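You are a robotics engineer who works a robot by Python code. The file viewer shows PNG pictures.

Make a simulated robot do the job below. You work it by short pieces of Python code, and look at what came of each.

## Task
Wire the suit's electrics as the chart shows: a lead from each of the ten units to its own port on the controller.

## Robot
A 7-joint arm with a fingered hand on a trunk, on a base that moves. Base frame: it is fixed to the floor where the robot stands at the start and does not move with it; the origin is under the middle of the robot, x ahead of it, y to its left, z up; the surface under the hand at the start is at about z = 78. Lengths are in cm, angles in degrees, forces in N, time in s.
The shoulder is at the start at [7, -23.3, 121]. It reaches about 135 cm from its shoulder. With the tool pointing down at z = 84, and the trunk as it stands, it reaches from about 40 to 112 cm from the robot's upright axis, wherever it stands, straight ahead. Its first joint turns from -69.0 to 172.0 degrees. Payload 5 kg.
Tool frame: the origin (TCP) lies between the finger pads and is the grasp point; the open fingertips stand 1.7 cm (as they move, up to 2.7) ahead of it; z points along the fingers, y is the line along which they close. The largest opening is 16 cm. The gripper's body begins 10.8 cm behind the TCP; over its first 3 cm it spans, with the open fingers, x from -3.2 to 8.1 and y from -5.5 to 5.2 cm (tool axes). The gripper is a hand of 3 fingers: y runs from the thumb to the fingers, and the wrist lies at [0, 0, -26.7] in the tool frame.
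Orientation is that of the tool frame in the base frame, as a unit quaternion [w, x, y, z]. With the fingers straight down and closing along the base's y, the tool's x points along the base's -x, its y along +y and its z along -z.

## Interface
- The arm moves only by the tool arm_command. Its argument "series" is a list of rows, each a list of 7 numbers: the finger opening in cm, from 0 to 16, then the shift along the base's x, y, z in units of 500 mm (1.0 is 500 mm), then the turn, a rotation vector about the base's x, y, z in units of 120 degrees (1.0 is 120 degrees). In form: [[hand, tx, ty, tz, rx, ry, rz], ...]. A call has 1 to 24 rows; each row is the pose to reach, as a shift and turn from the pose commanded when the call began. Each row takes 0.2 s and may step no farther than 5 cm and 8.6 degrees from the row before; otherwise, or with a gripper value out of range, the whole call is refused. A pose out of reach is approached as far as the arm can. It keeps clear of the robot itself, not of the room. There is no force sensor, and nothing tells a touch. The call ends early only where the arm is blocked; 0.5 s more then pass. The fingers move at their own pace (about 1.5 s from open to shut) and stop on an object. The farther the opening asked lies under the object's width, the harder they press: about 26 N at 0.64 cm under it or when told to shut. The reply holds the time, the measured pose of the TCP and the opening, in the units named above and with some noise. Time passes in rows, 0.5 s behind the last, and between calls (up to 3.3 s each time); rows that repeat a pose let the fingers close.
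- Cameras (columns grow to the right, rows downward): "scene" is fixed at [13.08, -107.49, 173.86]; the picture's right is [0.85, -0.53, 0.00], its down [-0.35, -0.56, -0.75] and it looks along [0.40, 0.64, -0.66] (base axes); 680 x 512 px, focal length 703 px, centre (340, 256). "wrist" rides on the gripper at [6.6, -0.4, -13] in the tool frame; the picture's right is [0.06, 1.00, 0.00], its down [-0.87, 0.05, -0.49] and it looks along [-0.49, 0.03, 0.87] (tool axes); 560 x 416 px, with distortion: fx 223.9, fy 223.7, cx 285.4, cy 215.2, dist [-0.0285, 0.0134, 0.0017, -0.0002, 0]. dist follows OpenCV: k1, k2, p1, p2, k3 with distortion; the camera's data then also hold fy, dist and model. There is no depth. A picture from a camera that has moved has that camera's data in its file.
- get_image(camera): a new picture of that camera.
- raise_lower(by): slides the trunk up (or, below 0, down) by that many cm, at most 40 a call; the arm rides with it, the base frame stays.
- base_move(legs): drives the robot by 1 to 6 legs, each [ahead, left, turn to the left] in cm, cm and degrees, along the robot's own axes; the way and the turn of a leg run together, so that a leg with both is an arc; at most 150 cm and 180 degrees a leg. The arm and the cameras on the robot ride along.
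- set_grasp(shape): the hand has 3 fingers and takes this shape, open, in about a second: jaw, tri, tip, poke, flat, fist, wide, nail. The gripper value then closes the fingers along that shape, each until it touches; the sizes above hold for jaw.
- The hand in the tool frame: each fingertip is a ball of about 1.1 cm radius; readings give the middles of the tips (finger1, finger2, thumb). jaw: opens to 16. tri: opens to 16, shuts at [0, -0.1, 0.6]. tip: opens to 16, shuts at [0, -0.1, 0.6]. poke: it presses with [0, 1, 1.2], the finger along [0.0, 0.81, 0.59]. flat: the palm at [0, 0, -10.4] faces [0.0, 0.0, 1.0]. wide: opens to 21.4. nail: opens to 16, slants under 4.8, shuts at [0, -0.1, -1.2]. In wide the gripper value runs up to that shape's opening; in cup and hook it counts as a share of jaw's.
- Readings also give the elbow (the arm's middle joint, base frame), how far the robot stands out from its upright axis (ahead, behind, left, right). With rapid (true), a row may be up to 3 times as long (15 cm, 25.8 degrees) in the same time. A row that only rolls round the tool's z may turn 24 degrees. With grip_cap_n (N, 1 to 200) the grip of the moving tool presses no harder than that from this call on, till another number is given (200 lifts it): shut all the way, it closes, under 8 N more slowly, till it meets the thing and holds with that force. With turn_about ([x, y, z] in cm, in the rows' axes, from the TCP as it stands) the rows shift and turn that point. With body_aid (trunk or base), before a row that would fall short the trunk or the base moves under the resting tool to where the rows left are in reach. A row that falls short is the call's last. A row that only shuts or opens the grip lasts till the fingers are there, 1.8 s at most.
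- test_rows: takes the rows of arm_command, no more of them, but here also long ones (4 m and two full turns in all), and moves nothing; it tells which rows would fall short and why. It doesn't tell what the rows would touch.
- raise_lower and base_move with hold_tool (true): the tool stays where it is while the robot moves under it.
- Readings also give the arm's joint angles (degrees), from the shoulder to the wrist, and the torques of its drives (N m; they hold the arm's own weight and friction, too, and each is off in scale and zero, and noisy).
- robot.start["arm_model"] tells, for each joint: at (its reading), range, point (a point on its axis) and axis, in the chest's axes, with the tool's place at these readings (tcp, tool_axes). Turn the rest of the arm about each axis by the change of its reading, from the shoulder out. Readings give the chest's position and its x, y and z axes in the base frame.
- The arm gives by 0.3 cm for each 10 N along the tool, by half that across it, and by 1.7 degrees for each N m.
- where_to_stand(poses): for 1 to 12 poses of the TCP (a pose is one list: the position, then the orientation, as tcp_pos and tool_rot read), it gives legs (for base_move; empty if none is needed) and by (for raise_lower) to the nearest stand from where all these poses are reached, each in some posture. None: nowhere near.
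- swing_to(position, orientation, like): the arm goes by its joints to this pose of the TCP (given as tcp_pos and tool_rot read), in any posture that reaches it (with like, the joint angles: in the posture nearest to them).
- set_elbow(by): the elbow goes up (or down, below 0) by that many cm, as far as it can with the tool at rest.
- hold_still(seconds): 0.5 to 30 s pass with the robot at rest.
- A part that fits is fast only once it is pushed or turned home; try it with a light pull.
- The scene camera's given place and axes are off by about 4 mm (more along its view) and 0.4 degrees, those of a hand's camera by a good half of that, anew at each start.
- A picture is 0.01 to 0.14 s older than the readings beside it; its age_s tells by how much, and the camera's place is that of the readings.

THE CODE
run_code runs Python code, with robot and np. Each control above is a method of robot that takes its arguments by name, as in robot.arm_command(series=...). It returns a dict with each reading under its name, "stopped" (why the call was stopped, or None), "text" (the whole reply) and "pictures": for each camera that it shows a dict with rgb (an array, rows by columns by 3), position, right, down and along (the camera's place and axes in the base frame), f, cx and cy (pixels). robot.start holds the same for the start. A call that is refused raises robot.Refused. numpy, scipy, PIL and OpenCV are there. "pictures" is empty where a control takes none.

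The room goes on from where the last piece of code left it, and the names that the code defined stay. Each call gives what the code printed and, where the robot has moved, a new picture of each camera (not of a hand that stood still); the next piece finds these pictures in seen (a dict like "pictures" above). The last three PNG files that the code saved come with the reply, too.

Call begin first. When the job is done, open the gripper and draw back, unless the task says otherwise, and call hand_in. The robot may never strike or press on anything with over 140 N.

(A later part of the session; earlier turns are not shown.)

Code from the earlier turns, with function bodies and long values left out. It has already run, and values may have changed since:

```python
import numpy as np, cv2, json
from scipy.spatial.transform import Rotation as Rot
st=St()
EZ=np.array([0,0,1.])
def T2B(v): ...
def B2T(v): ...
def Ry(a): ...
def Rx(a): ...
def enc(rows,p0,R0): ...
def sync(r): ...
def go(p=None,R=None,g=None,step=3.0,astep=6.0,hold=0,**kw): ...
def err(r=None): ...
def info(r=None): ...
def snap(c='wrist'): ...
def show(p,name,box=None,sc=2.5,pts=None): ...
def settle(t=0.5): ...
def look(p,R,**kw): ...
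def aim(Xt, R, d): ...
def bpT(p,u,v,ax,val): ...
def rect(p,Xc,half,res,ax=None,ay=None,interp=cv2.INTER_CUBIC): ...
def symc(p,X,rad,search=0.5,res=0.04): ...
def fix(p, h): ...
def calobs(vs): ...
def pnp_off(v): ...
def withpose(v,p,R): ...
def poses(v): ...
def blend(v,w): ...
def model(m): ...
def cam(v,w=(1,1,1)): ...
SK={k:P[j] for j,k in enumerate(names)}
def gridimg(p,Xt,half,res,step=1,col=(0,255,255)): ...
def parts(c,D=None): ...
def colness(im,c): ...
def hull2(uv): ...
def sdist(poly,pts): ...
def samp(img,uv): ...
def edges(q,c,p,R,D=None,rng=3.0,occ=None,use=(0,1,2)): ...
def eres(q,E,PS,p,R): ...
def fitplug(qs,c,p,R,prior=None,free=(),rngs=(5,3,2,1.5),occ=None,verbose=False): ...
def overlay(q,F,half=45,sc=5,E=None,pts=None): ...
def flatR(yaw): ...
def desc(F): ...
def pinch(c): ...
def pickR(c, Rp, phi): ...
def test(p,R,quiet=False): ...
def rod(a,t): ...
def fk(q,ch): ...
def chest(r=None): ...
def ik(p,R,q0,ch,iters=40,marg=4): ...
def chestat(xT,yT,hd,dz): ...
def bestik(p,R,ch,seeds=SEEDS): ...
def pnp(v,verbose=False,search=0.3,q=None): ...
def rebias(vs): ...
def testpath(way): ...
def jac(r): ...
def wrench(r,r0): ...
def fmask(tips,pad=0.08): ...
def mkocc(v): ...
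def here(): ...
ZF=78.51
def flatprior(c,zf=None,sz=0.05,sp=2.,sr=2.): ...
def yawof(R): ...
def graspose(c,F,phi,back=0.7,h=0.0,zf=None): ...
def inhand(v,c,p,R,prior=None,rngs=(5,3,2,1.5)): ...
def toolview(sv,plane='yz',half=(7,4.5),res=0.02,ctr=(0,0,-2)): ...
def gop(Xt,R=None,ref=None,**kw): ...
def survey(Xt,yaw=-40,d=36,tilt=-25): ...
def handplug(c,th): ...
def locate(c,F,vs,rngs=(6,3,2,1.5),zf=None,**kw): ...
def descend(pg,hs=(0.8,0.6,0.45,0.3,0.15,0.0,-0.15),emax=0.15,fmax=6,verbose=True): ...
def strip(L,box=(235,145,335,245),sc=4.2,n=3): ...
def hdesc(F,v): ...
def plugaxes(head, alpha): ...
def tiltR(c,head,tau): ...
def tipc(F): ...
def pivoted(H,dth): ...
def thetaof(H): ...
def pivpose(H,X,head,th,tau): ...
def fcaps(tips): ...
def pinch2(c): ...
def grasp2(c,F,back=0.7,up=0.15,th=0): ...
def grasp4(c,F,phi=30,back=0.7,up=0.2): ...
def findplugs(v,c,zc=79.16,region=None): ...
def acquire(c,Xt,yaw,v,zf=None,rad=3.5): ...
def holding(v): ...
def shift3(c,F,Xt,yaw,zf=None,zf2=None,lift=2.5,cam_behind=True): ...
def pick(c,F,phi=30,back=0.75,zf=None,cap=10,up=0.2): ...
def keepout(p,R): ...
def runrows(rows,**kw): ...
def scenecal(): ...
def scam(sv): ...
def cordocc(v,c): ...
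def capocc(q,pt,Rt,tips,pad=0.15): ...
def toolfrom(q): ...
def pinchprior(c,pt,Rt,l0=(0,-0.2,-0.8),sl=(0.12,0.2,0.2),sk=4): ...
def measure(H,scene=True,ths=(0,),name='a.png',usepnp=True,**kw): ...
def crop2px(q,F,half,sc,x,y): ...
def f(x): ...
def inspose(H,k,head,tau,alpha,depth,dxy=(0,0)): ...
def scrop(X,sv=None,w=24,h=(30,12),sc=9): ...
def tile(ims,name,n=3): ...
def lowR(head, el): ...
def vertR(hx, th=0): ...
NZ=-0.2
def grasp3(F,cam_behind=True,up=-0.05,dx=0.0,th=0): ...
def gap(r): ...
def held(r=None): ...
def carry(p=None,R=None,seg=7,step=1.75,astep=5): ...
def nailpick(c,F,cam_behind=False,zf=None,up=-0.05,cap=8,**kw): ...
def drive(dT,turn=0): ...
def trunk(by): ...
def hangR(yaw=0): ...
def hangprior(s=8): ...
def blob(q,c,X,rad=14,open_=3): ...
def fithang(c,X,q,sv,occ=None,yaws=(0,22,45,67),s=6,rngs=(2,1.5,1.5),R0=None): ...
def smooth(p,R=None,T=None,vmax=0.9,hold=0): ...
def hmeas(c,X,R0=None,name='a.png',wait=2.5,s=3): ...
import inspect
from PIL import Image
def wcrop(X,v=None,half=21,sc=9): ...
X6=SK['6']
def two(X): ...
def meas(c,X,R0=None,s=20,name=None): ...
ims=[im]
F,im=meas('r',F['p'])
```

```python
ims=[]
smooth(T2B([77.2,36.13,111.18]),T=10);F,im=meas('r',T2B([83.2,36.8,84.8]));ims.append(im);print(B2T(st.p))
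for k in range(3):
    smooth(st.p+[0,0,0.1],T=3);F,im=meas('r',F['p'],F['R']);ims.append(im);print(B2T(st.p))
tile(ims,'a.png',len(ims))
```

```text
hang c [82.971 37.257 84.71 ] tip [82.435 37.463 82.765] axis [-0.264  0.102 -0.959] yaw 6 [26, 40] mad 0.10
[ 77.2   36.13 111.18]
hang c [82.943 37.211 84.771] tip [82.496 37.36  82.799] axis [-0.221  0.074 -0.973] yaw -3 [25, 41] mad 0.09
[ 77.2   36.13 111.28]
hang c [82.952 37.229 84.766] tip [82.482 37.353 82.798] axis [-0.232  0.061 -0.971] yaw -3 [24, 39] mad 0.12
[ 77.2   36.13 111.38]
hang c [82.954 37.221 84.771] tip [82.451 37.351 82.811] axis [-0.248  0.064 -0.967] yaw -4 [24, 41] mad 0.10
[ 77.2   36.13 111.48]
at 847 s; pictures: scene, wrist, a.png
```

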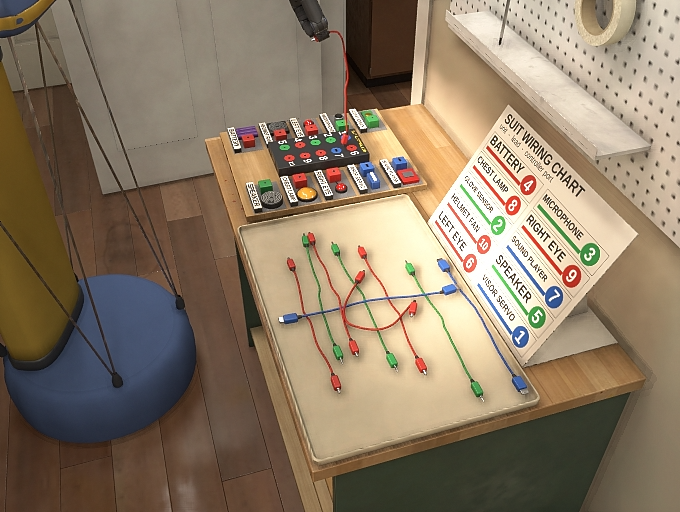

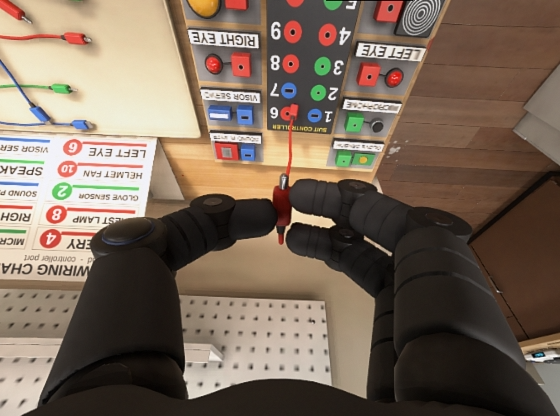

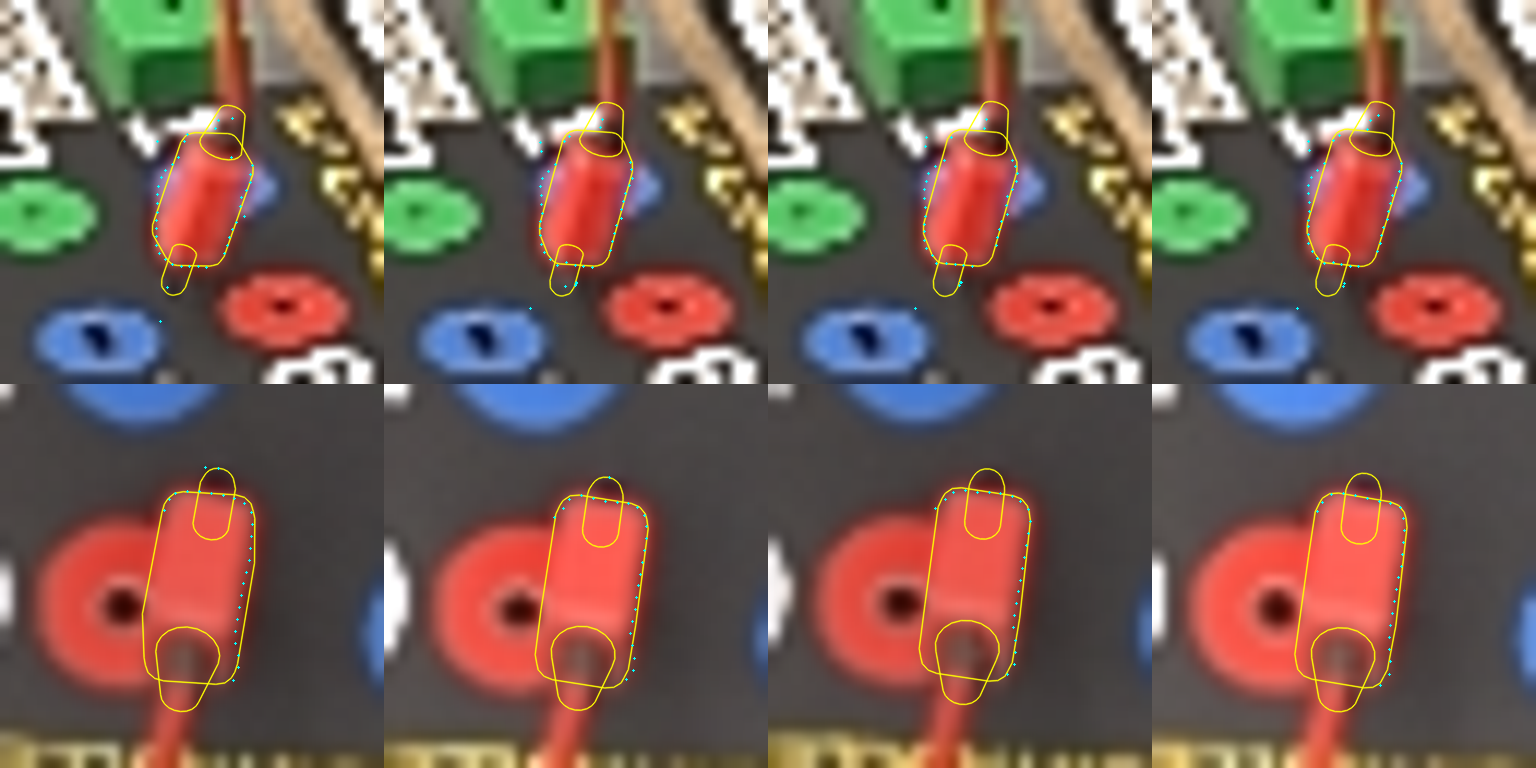

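```python
ims=[]
for k in range(4):
    smooth(st.p+[0,0,0.1],T=2);F0=F;F,im=meas('r',F['p'],F['R']);ims.append(im);print(B2T(st.p),B2T(st.last['tcp_pos']),st.last['fingertips'])
    if np.linalg.norm(F['p']-F0['p'])>0.3 or F['mad']>0.25: break
tile(ims,'a.png',len(ims))
```

```text
hang c [80.909 36.496 90.086] tip [81.074 36.505 88.065] axis [ 0.081  0.004 -0.997] yaw -6 [28, 18] mad 0.08
[ 77.2   36.13 111.58] [ 77.315  36.21  111.49 ] [[1.5, 1.17, -1.22], [-1.57, 1.16, -1.21], [-0.05, -1.56, -1.17]]
at 849 s; pictures: scene, wrist, a.png
```

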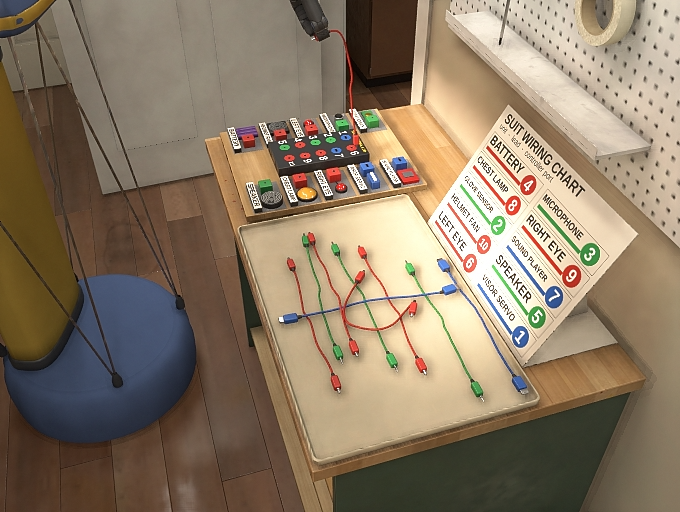

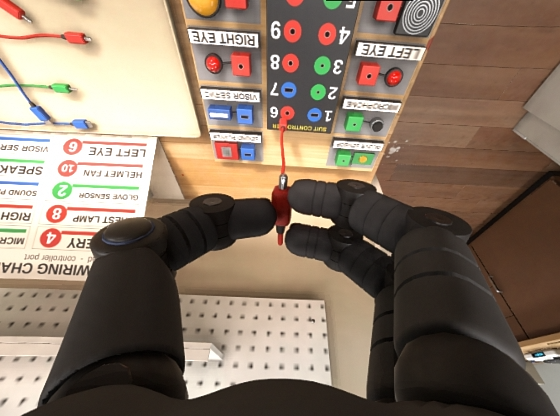

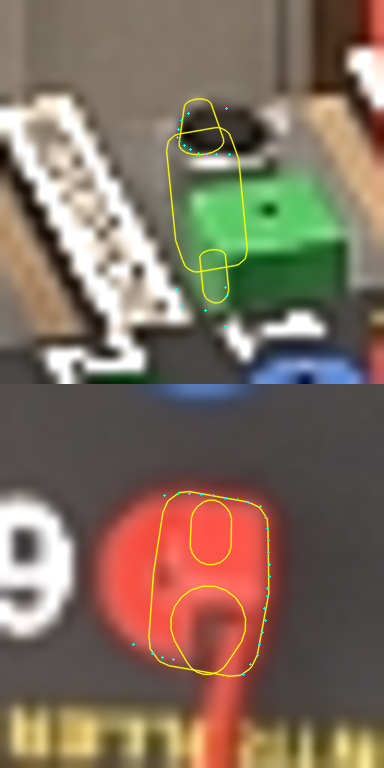

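```python
smooth(T2B([77.2,36.13,115.0]),T=10);settle(6)
F,im=meas('r',T2B([84.3,36.3,88.4]));ims=[im]
F,im=meas('r',F['p'],F['R']);ims.append(im)
tile(ims,'a.png',len(ims));print(B2T(tipc(F)-st.p))
```

```text
hang c [84.247 36.299 88.336] tip [84.294 36.346 86.309] axis [ 0.023  0.023 -0.999] yaw 13 [27, 42] mad 0.12
hang c [84.248 36.305 88.323] tip [84.294 36.364 86.297] axis [ 0.023  0.029 -0.999] yaw 14 [27, 42] mad 0.16
[  7.094   0.234 -28.703]
at 862 s; pictures: scene, wrist, a.png
```

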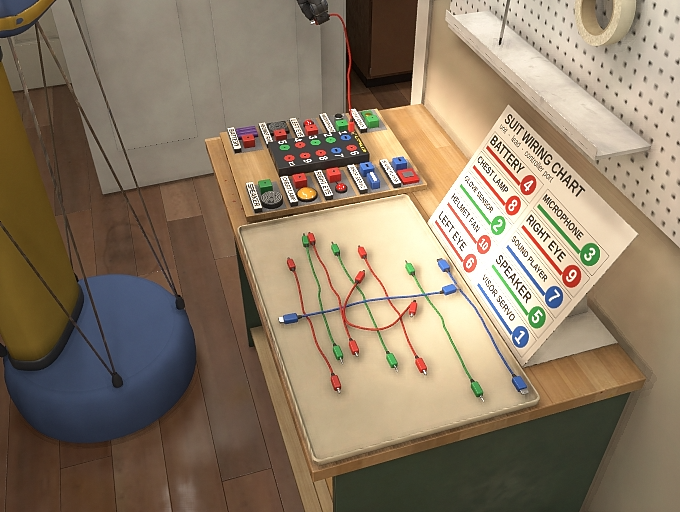

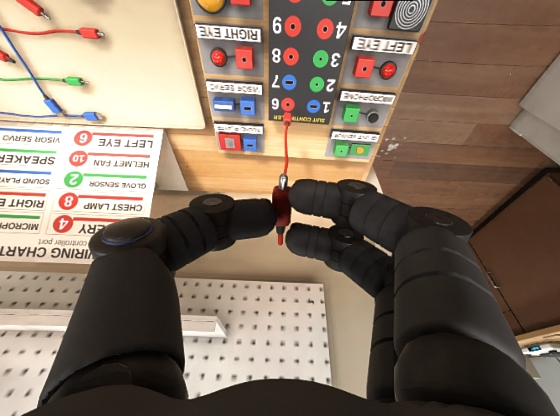

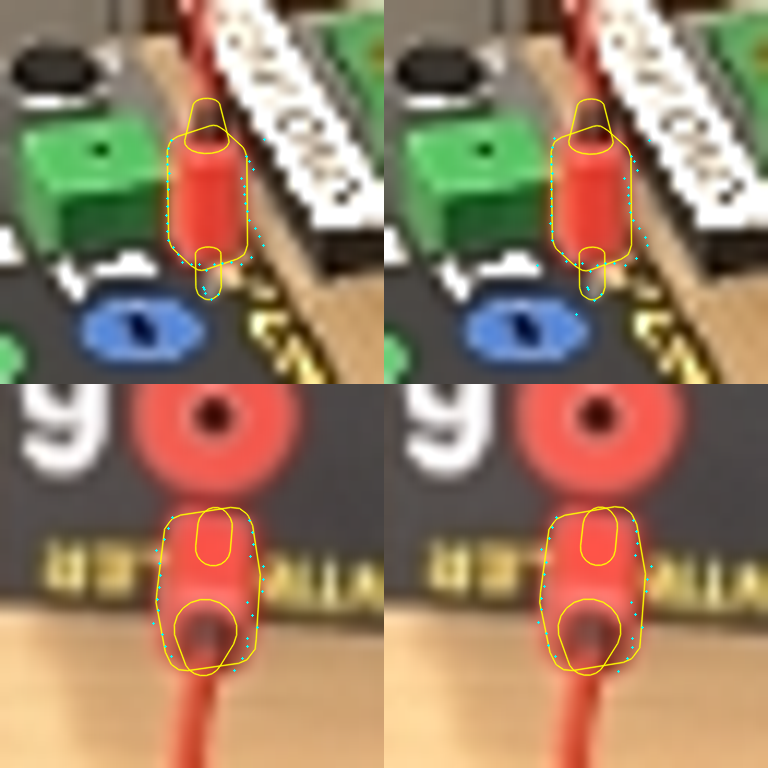

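```python
smooth(T2B([77.2,36.07,110.0]),T=22)
A=[two(X6)];settle(1);A.append(two(X6))
tile([a for a,b in A]+[b for a,b in A],'a.png',2)
```

```text
at 868 s; pictures: scene, wrist, a.png
```

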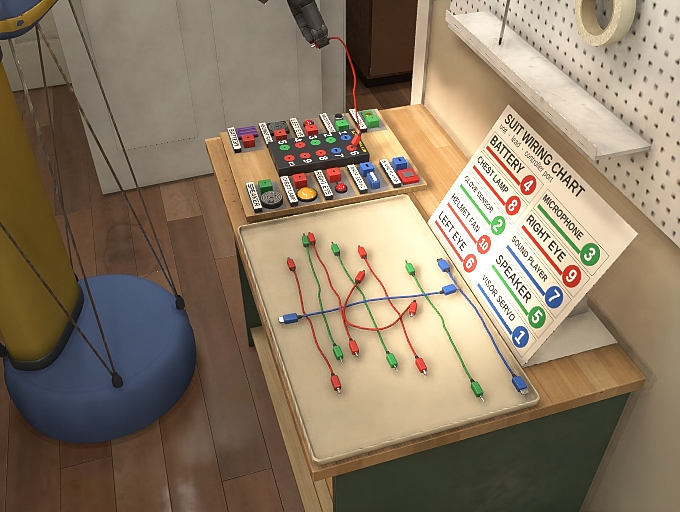

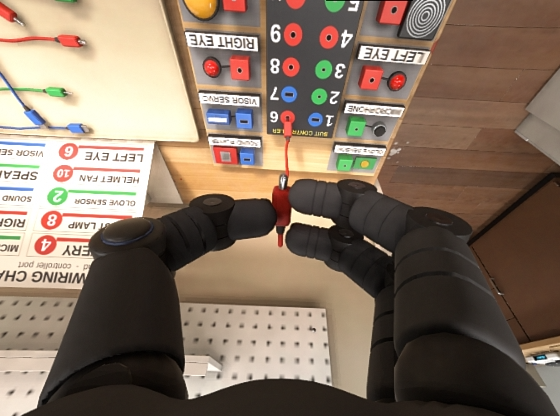

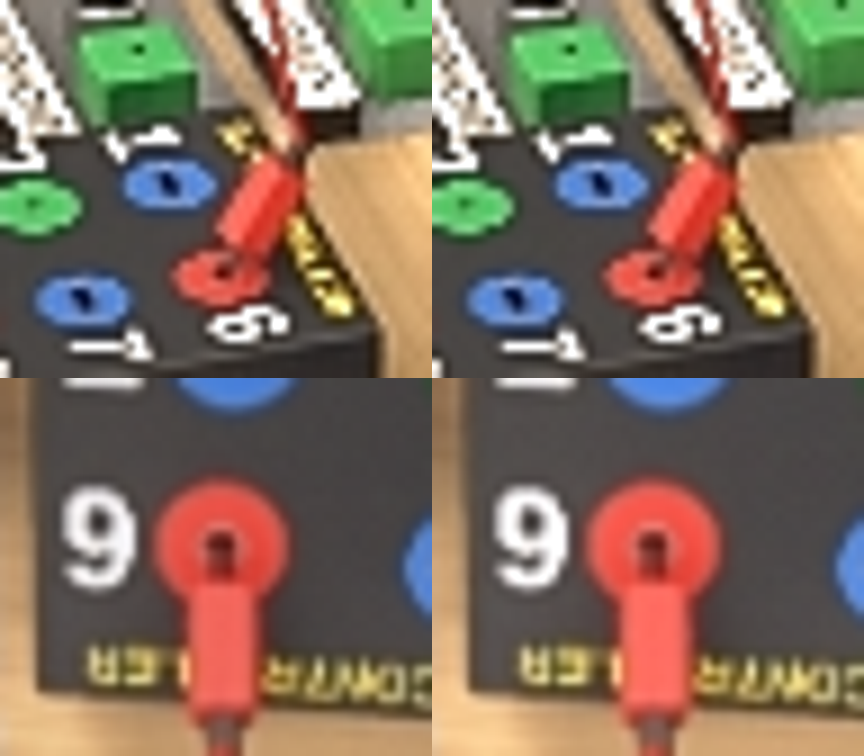

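```python
ax=T2B([-0.55,0,-0.83]);y=T2B([0,1,0]);R0=np.c_[np.cross(y,ax),y,ax]
F,im=meas('r',T2B([85.5,36.3,84.3]),R0,s=100);ims=[im]
smooth(T2B([77.2,36.07,110.6]),T=5);F,im=meas('r',F['p'],F['R'],s=100);ims.append(im)
smooth(T2B([77.2,36.07,111.1]),T=5);F,im=meas('r',T2B([84.5,36.3,84.7]),F['R'],s=100);ims.append(im)
tile(ims,'a.png',len(ims))
```

```text
hang c [85.51  36.393 84.377] tip [84.494 36.344 82.633] axis [-0.501 -0.024 -0.86 ] yaw -173 [27, 30] mad 0.15
hang c [85.175 36.371 84.734] tip [84.452 36.32  82.85 ] axis [-0.357 -0.025 -0.929] yaw -164 [25, 30] mad 0.23
hang c [84.675 36.328 84.857] tip [84.307 36.141 82.881] axis [-0.182 -0.092 -0.975] yaw -166 [23, 27] mad 0.20
at 873 s; pictures: scene, wrist, a.png
```

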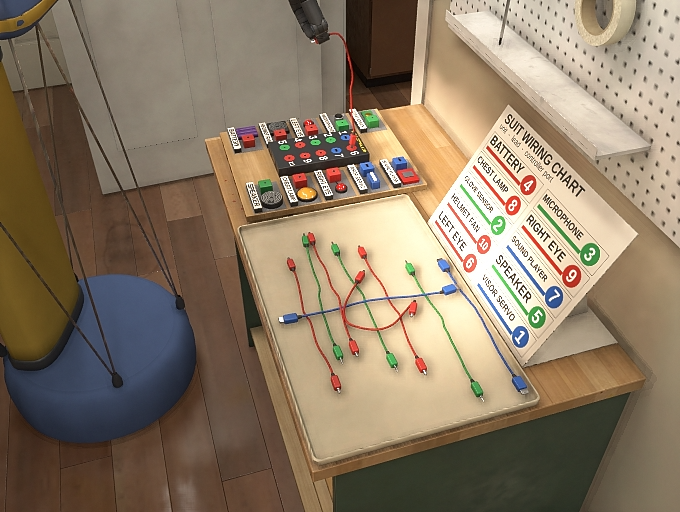

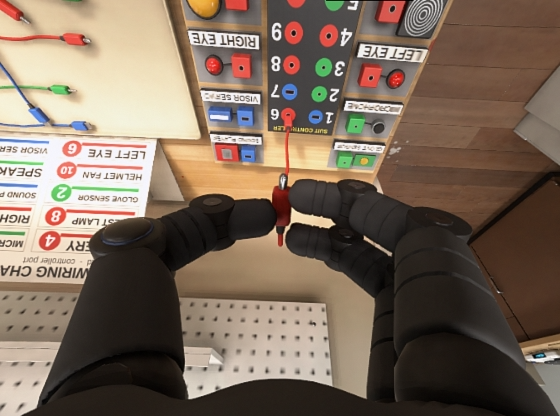

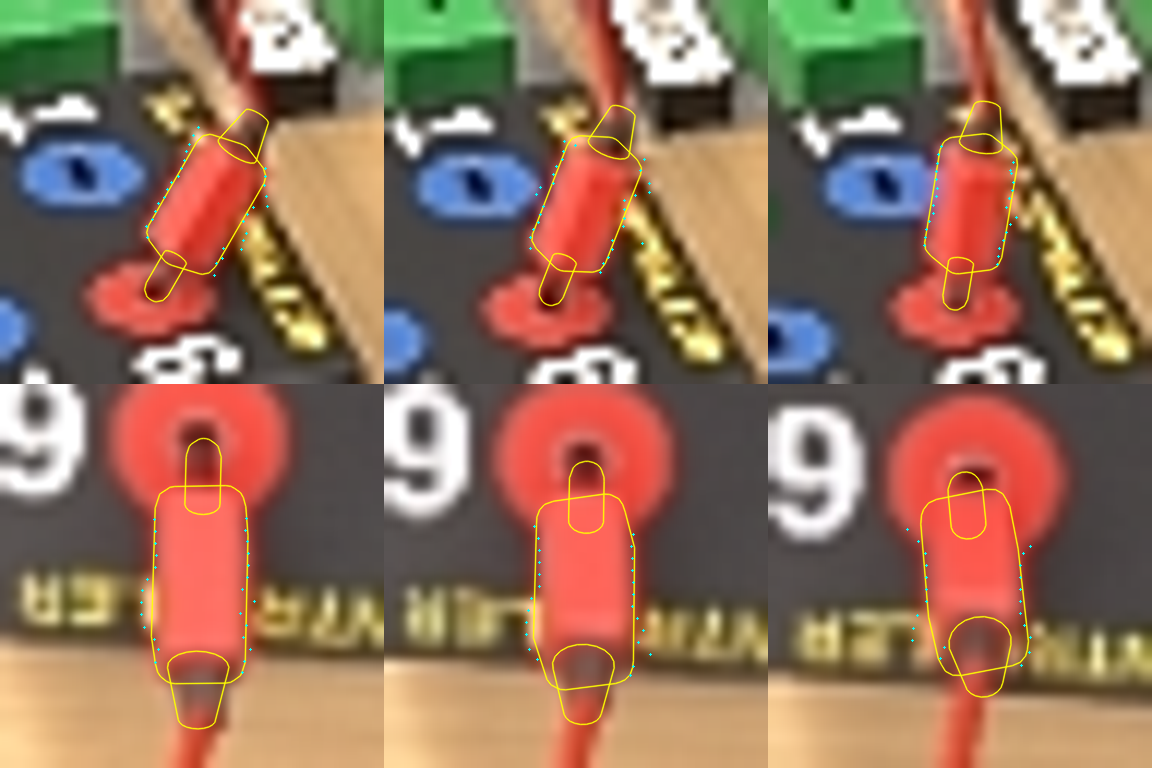

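```python
ims=[]
smooth(T2B([76.5,36.07,111.1]),T=6);F,im=meas('r',T2B([84.3,36.3,84.7]),hangR(5),s=100);ims.append(im)
smooth(T2B([76.3,36.07,110.6]),T=6);F,im=meas('r',T2B([84.3,36.3,84.6]),hangR(5),s=100);ims.append(im)
smooth(T2B([76.3,36.07,110.1]),T=6);F,im=meas('r',T2B([84.3,36.3,84.4]),hangR(5),s=100);ims.append(im)
tile(ims,'a.png',len(ims))
```

```text
hang c [84.527 36.345 84.57 ] tip [84.427 36.4   82.545] axis [-0.049  0.027 -0.998] yaw 7 [21, 25] mad 0.12
hang c [84.97  36.282 84.782] tip [84.389 36.381 82.842] axis [-0.287  0.049 -0.957] yaw 3 [26, 28] mad 0.17
hang c [84.697 36.491 82.523] tip [84.427 37.264 80.668] axis [-0.133  0.381 -0.915] yaw 18 [18, 27] mad 0.27
at 878 s; pictures: scene, wrist, a.png
```

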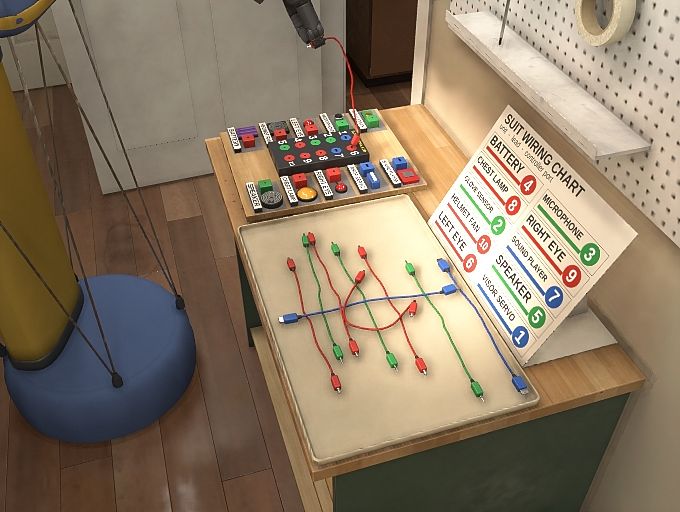

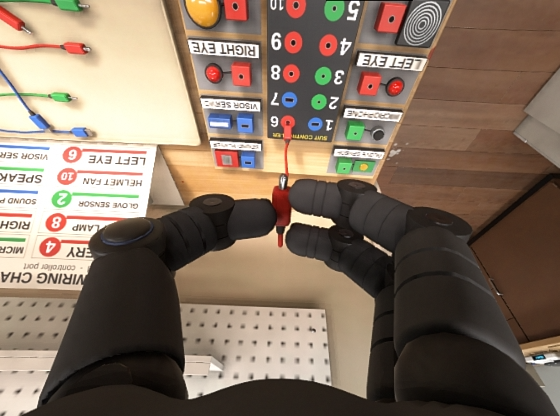

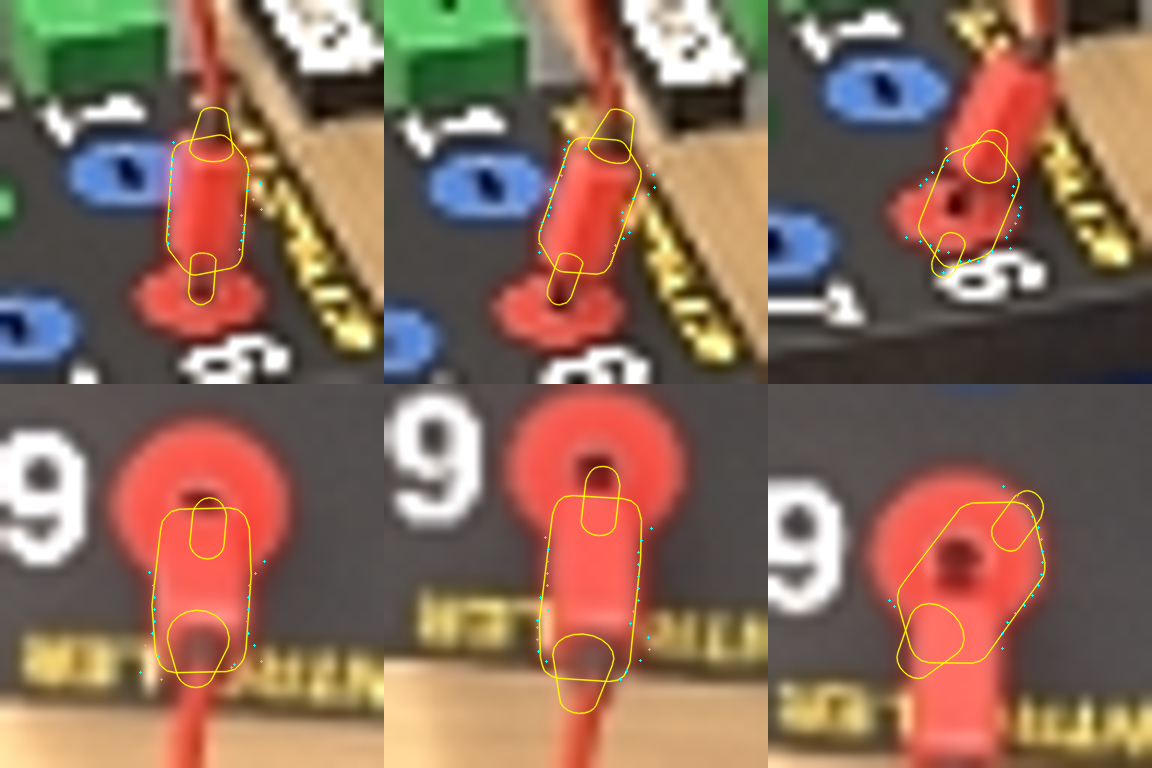

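```python
print('NZ',NZ)
smooth(T2B([77,36.07,117.5]),T=10);assert held()
smooth(T2B([80.5,13.5,117.5]),T=24);assert held();settle(2)
smooth(T2B([80.5,13.5,107.2]),T=14);assert held()
# drag toward the near side while lowering
way=[(78,102,20),(74,96,15),(69,90,10),(64,85,5),(60.5,81.5,0)]
for x,z,th in way:
    go(T2B([x,13.5,z]),vertR(180,th),step=1.2,astep=3);assert held()
v=here();show(v,'w.png',None,2);info()
```

```text
NZ -0.2
t 900.1 T [60.483 13.655 81.53 ] err [0.025 0.154 0.03 ] [-0.258 -0.196  0.254] w 0.36 J [80.9, 41.5, -123.3, 107.3, -53.7, -18.1, 42.4] elb [34.24, -24.19, 142.8]
at 900 s; pictures: scene, wrist, w.png
```

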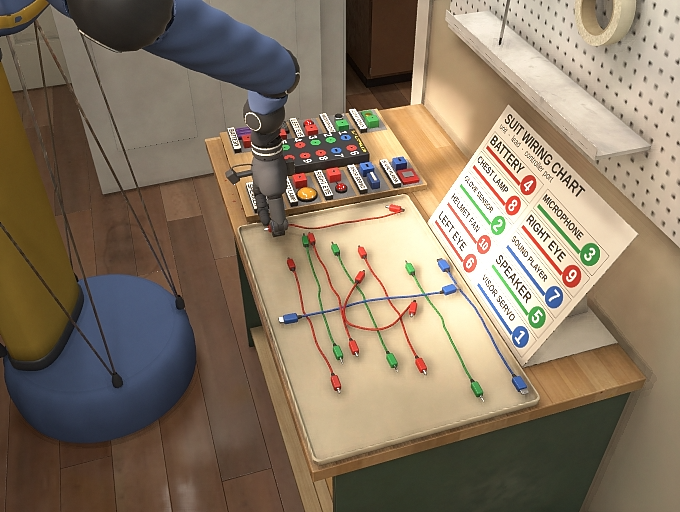

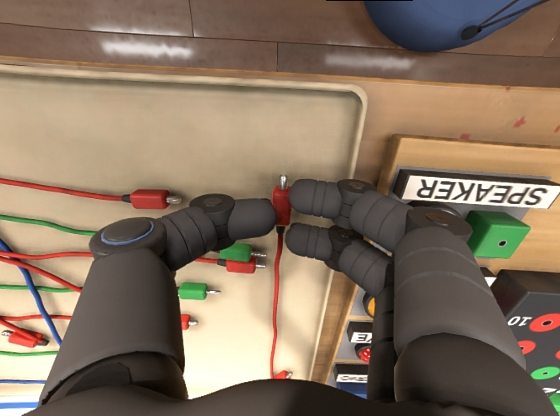

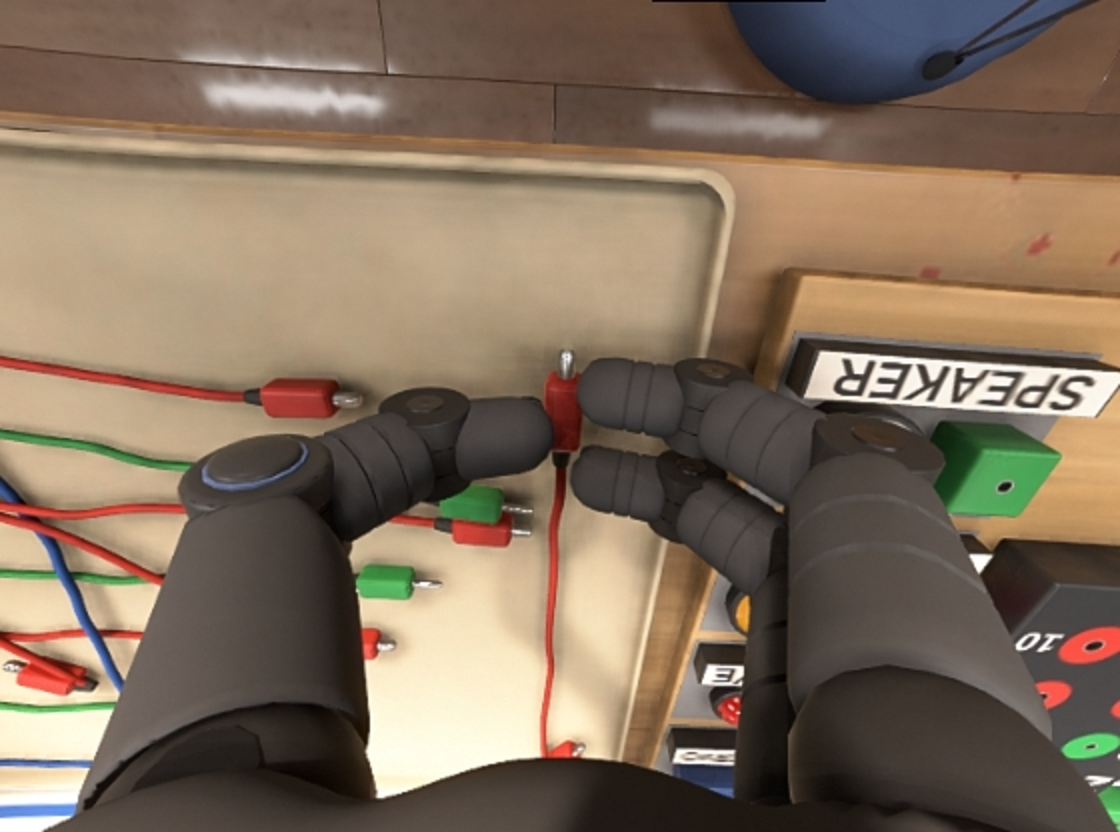

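```python
go(T2B([58.0,13.3,80.2]),step=1);go(T2B([58.0,13.3,79.4]),step=0.5)
go(g=2.6,hold=3);go(st.p+[0,0,5],step=1.5)
r=robot.set_grasp(shape='tip');st.g=16;st.last=r
go(R=vertR(155,0),g=0,hold=8,grip_cap_n=5);print('shut',st.last['fingertips'],st.last['grip_width'])
for g in (1.3,2.0,3.0,4.0):
    go(g=g,hold=4);print(g,st.last['fingertips'],st.last['grip_width'])
v=here();show(v,'w.png',None,2)
Fp=acquire('r',np.array([58,13.3]),180,v)
Image.fromarray(overlay(cam(v),Fp)).save('a.png')
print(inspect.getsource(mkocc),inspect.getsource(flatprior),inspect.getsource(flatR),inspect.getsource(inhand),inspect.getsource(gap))
```

```text
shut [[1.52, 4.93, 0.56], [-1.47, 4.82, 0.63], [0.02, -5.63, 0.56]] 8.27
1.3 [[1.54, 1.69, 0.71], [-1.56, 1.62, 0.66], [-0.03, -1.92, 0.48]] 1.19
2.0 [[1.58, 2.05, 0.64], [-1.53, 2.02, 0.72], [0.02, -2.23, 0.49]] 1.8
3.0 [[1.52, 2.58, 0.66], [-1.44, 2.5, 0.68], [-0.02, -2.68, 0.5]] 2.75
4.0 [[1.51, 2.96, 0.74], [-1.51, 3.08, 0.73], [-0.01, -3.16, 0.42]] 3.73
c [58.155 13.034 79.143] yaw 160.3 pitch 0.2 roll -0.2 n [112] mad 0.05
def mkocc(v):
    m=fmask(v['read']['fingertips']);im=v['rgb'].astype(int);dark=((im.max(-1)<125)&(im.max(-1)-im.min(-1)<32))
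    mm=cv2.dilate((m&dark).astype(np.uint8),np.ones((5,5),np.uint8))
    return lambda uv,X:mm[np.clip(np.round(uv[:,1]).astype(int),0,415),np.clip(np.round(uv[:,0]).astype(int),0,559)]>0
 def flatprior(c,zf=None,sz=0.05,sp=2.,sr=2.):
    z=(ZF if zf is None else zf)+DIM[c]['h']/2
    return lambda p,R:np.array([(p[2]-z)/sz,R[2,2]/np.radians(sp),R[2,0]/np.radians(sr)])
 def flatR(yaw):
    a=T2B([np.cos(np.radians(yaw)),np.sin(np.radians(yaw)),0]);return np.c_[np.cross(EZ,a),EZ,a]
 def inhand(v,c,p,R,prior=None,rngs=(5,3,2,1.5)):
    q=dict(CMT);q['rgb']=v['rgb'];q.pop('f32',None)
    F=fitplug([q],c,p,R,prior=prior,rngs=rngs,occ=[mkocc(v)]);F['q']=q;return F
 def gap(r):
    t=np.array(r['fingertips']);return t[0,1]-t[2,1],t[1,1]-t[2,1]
at 917 s; pictures: scene, wrist, w.png, a.png
```

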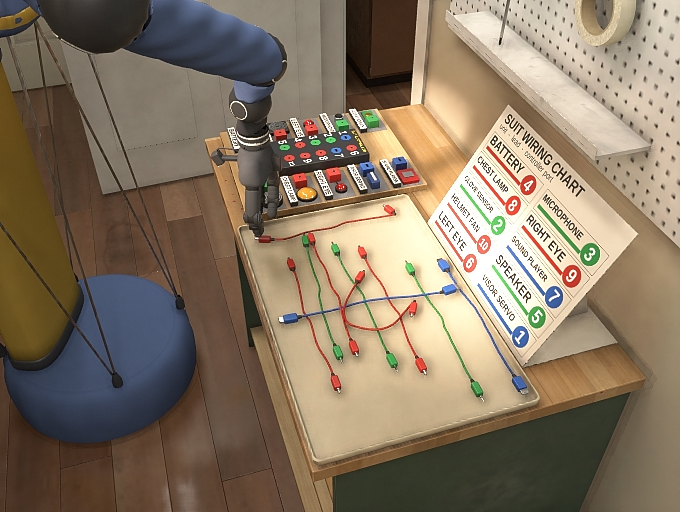

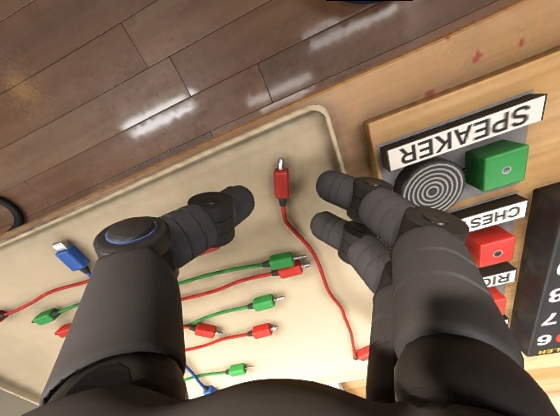

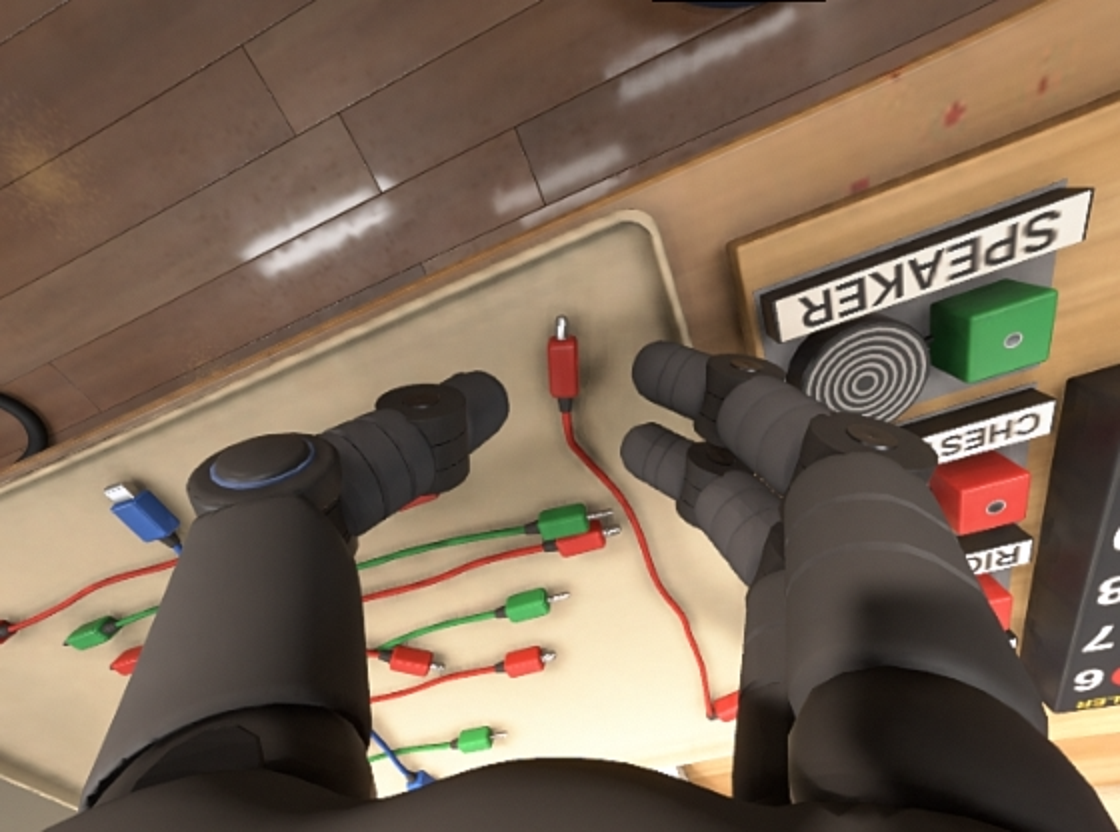

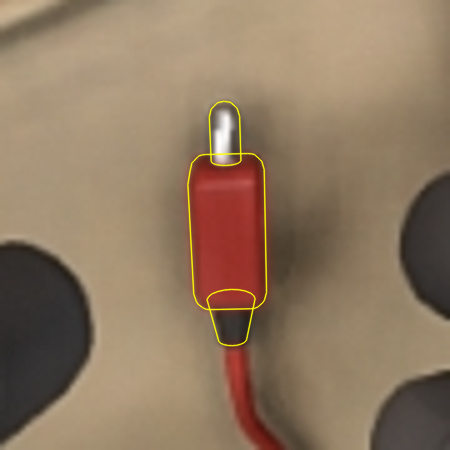

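```python
def unit(a): return a/np.linalg.norm(a)
def pinchframe(w=1.275):
    dy=np.sqrt((w+2.2)**2-1.5**2);Tt=np.array([0,-0.12-dy/2,0.49]);Ff=np.array([1.5,-0.12+dy/2,0.68])
    P=unit(Ff-Tt);z=unit(EZ-P*P[2]);u=np.cross(P,z);return (Tt+Ff)/2,np.c_[u,P,z]
def pinchpose(M,yaw,lean=0,w=1.275):
    # M: world point of the pinch middle; yaw: table heading of the pin; lean>0 leans the hand toward the pin side
    Mt,C=pinchframe(w);R=vertR(yaw,lean)@C.T
    return M-R@Mt,R
def pinchM(w=1.275): return st.p+st.R@pinchframe(w)[0]
def pickM(F,s=0.3,zf=None,h=0.0):
    a=flatR(yawof(F['R']))[:,2];M=F['p']-s*a;M[2]=(ZF if zf is None else zf)+1.1+h;return M
yw=yawof(Fp['R']);p,R=pinchpose(pickM(Fp),yw);test(p+[0,0,2.5],R)
go(p+[0,0,2.5],R,g=2.2,hold=2);v=here();Fp=locate('r',Fp,[v],rngs=(3,2,1.5))
yw=yawof(Fp['R']);p,R=pinchpose(pickM(Fp),yw);go(p,R,step=0.7);L=[here()];info()
go(g=0,hold=5,grip_cap_n=6);L.append(here());print(L[-1]['read'])
go(st.p+[0,0,1.3],step=0.5);L.append(here());print(L[-1]['read'])
Image.fromarray(np.hstack([show(v,None,(225,130,345,270),4) for v in L])).save('a.png')
```

```text
c [58.143 13.037 79.13 ] yaw 160.5 pitch 0.2 roll 1.2 n [124] mad 0.07
t 921.1 T [58.884 12.349 80.31 ] err [-0.171 -0.069  0.128] [-0.229  0.564  0.02 ] w 2.17 J [77.2, 46.1, -118.8, 107.4, -53.3, -17.9, 82.4] elb [29.58, -24.85, 140.02]
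{'fingertips': [[1.48, 1.33, 0.69], [-1.53, 0.73, 0.61], [0.07, -1.7, 0.37]], 'grip_width': 0.64, 'joint angles': [77.1, 46.2, -118.8, 107.4, -53.1, -18.0, 82.2], 'joint torques': [32.1, 5.47, 11.67, 5.08, 0.87, 1.21, 0.14]}
{'fingertips': [[1.48, 1.33, 0.69], [-1.53, 0.73, 0.61], [0.07, -1.7, 0.37]], 'grip_width': 0.62, 'joint angles': [77.7, 46.7, -118.3, 108.4, -53.9, -17.8, 82.8], 'joint torques': [35.06, 6.26, 11.96, 5.19, 0.29, 0.75, 0.06]}
at 925 s; pictures: scene, wrist, a.png
```

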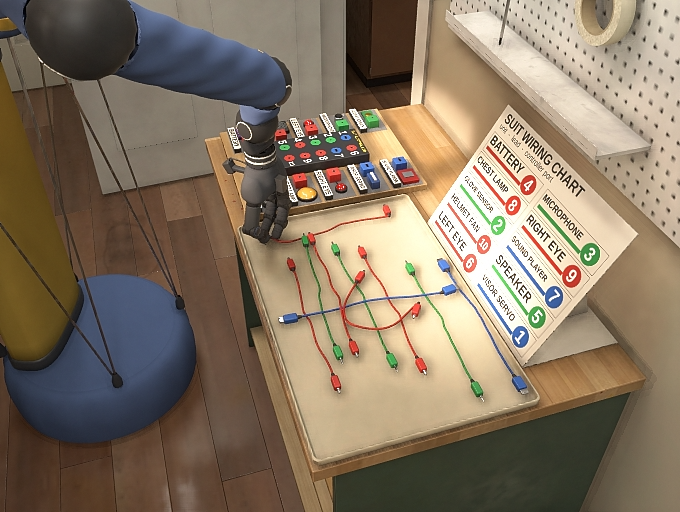

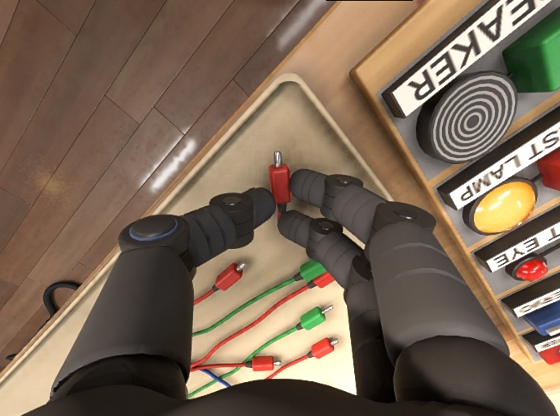

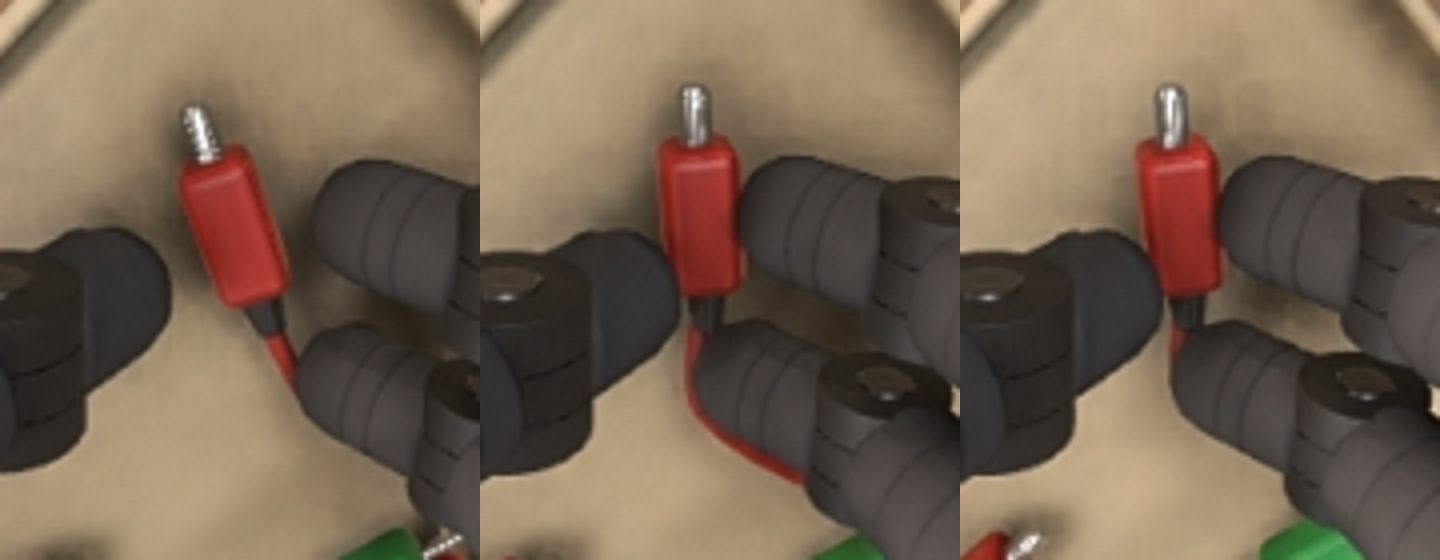

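```python
def Rplug(phi,yaw=0,roll=0):
    # plug frame in tool frame; phi: angle from tool z toward tool x
    a=np.array([np.sin(np.radians(phi)),0,np.cos(np.radians(phi))]);x=np.array([0,1.,0]);R=np.c_[x,np.cross(a,x),a]
    return Rot.from_euler('z',yaw,degrees=True).as_matrix()@R@Rot.from_euler('z',roll,degrees=True).as_matrix()
def dh(G): 
    a=G['R'][:,2];return 'c %s ax %s phi %.0f x %s tip %s n %s mad %.2f'%(G['p'].round(2),a.round(2),np.degrees(np.arctan2(a[0],a[2])),G['R'][:,0].round(2),tipc(G).round(2),G['n'],G['mad'])
G=inhand(L[-1],'r',np.array([1.2,-0.3,1.0]),Rplug(90));print(dh(G))
Mt=np.array([0.75,-0.2,0.6])
def posM(M,R,Mt=Mt): return M-R@Mt,R
RIM=79.7;H=RIM+1.25
go(*posM(T2B([57.6,12.5,H+0.6]),vertR(180,0)),step=1,astep=4);go(*posM(T2B([57.0,12.5,H+0.3]),vertR(180,35)),step=1,astep=4);L=[here()];print(L[-1]['read']['fingertips'])
S=[scrop(T2B([55,12.5,80]),w=30,h=(30,20),sc=7)]
for x in (56.2,55.6):
    go(*posM(T2B([x,12.5,H+0.3]),st.R),step=0.4);L.append(here());print(L[-1]['read']['fingertips']);S.append(scrop(T2B([55,12.5,80]),w=30,h=(30,20),sc=7))
tile([show(v,None,(225,130,345,230),3.5) for v in L]+S,'a.png',3)
```

```text
c [ 1.21 -0.32  1.17] ax [ 0.99 -0.12 -0.01] phi 91 x [0.12 0.98 0.13] tip [ 3.22 -0.56  1.14] n [93] mad 0.04
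[[1.43, 0.7, 0.58], [-1.51, 0.64, 0.6], [0.03, -1.0, 0.46]]
[[1.48, 0.48, 0.66], [-1.47, 0.48, 0.46], [-0.01, -0.88, 0.4]]
[[1.48, 0.48, 0.66], [-1.47, 0.48, 0.46], [-0.01, -0.88, 0.4]]
at 934 s; pictures: scene, wrist, a.png
```

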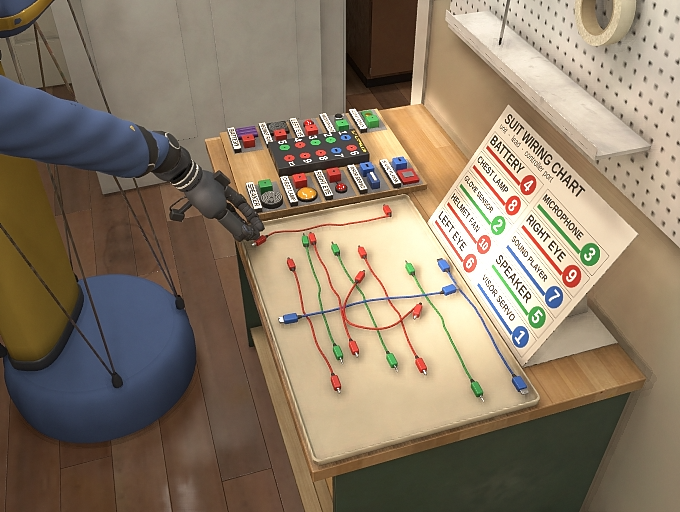

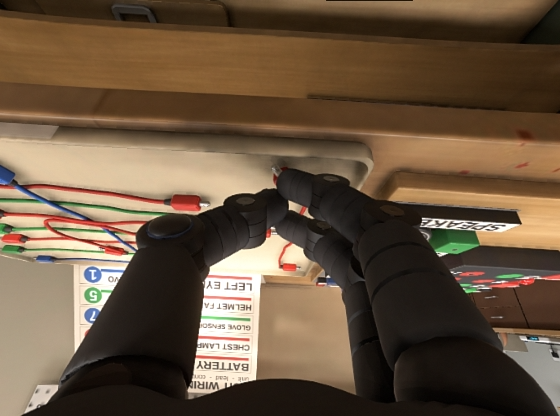

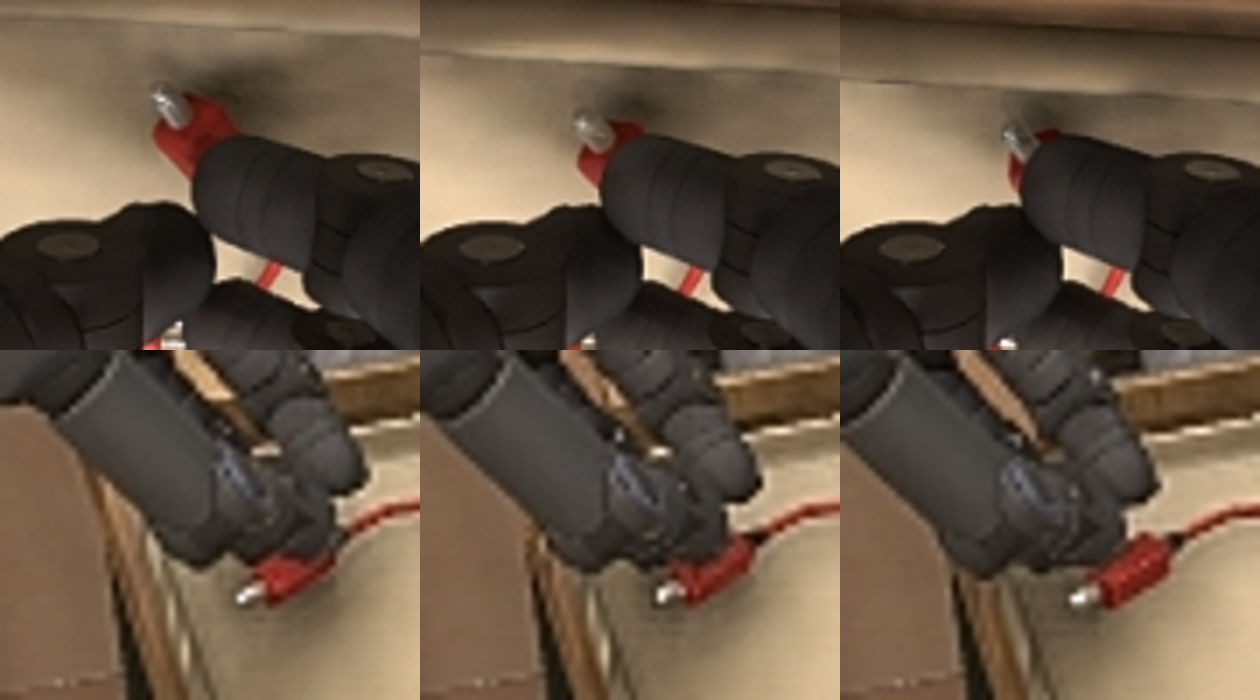

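```python
go(st.p+T2B([1,0,4]),step=1.5);go(T2B([60,12.5,84.5]),vertR(180,0),g=2.4,hold=2,grip_cap_n=8)
v=here();Fp=acquire('r',np.array([57.5,12.3]),185,v)
Image.fromarray(overlay(cam(v),Fp)).save('a.png');show(v,'w.png',None,2);print(v['read'])
```

```text
c [57.23  12.856 79.165] yaw -149.2 pitch -0.1 roll -1.0 n [128] mad 0.04
{'fingertips': [[1.45, 2.26, 0.6], [-1.51, 2.24, 0.62], [0.04, -2.41, 0.5]], 'grip_width': 2.52, 'joint angles': [80.8, 44.9, -118.6, 109.8, -58.7, -17.9, 42.1], 'joint torques': [38.29, 6.71, 13.35, 5.14, 0.29, 0.52, 0.14]}
at 937 s; pictures: scene, wrist, a.png, w.png
```

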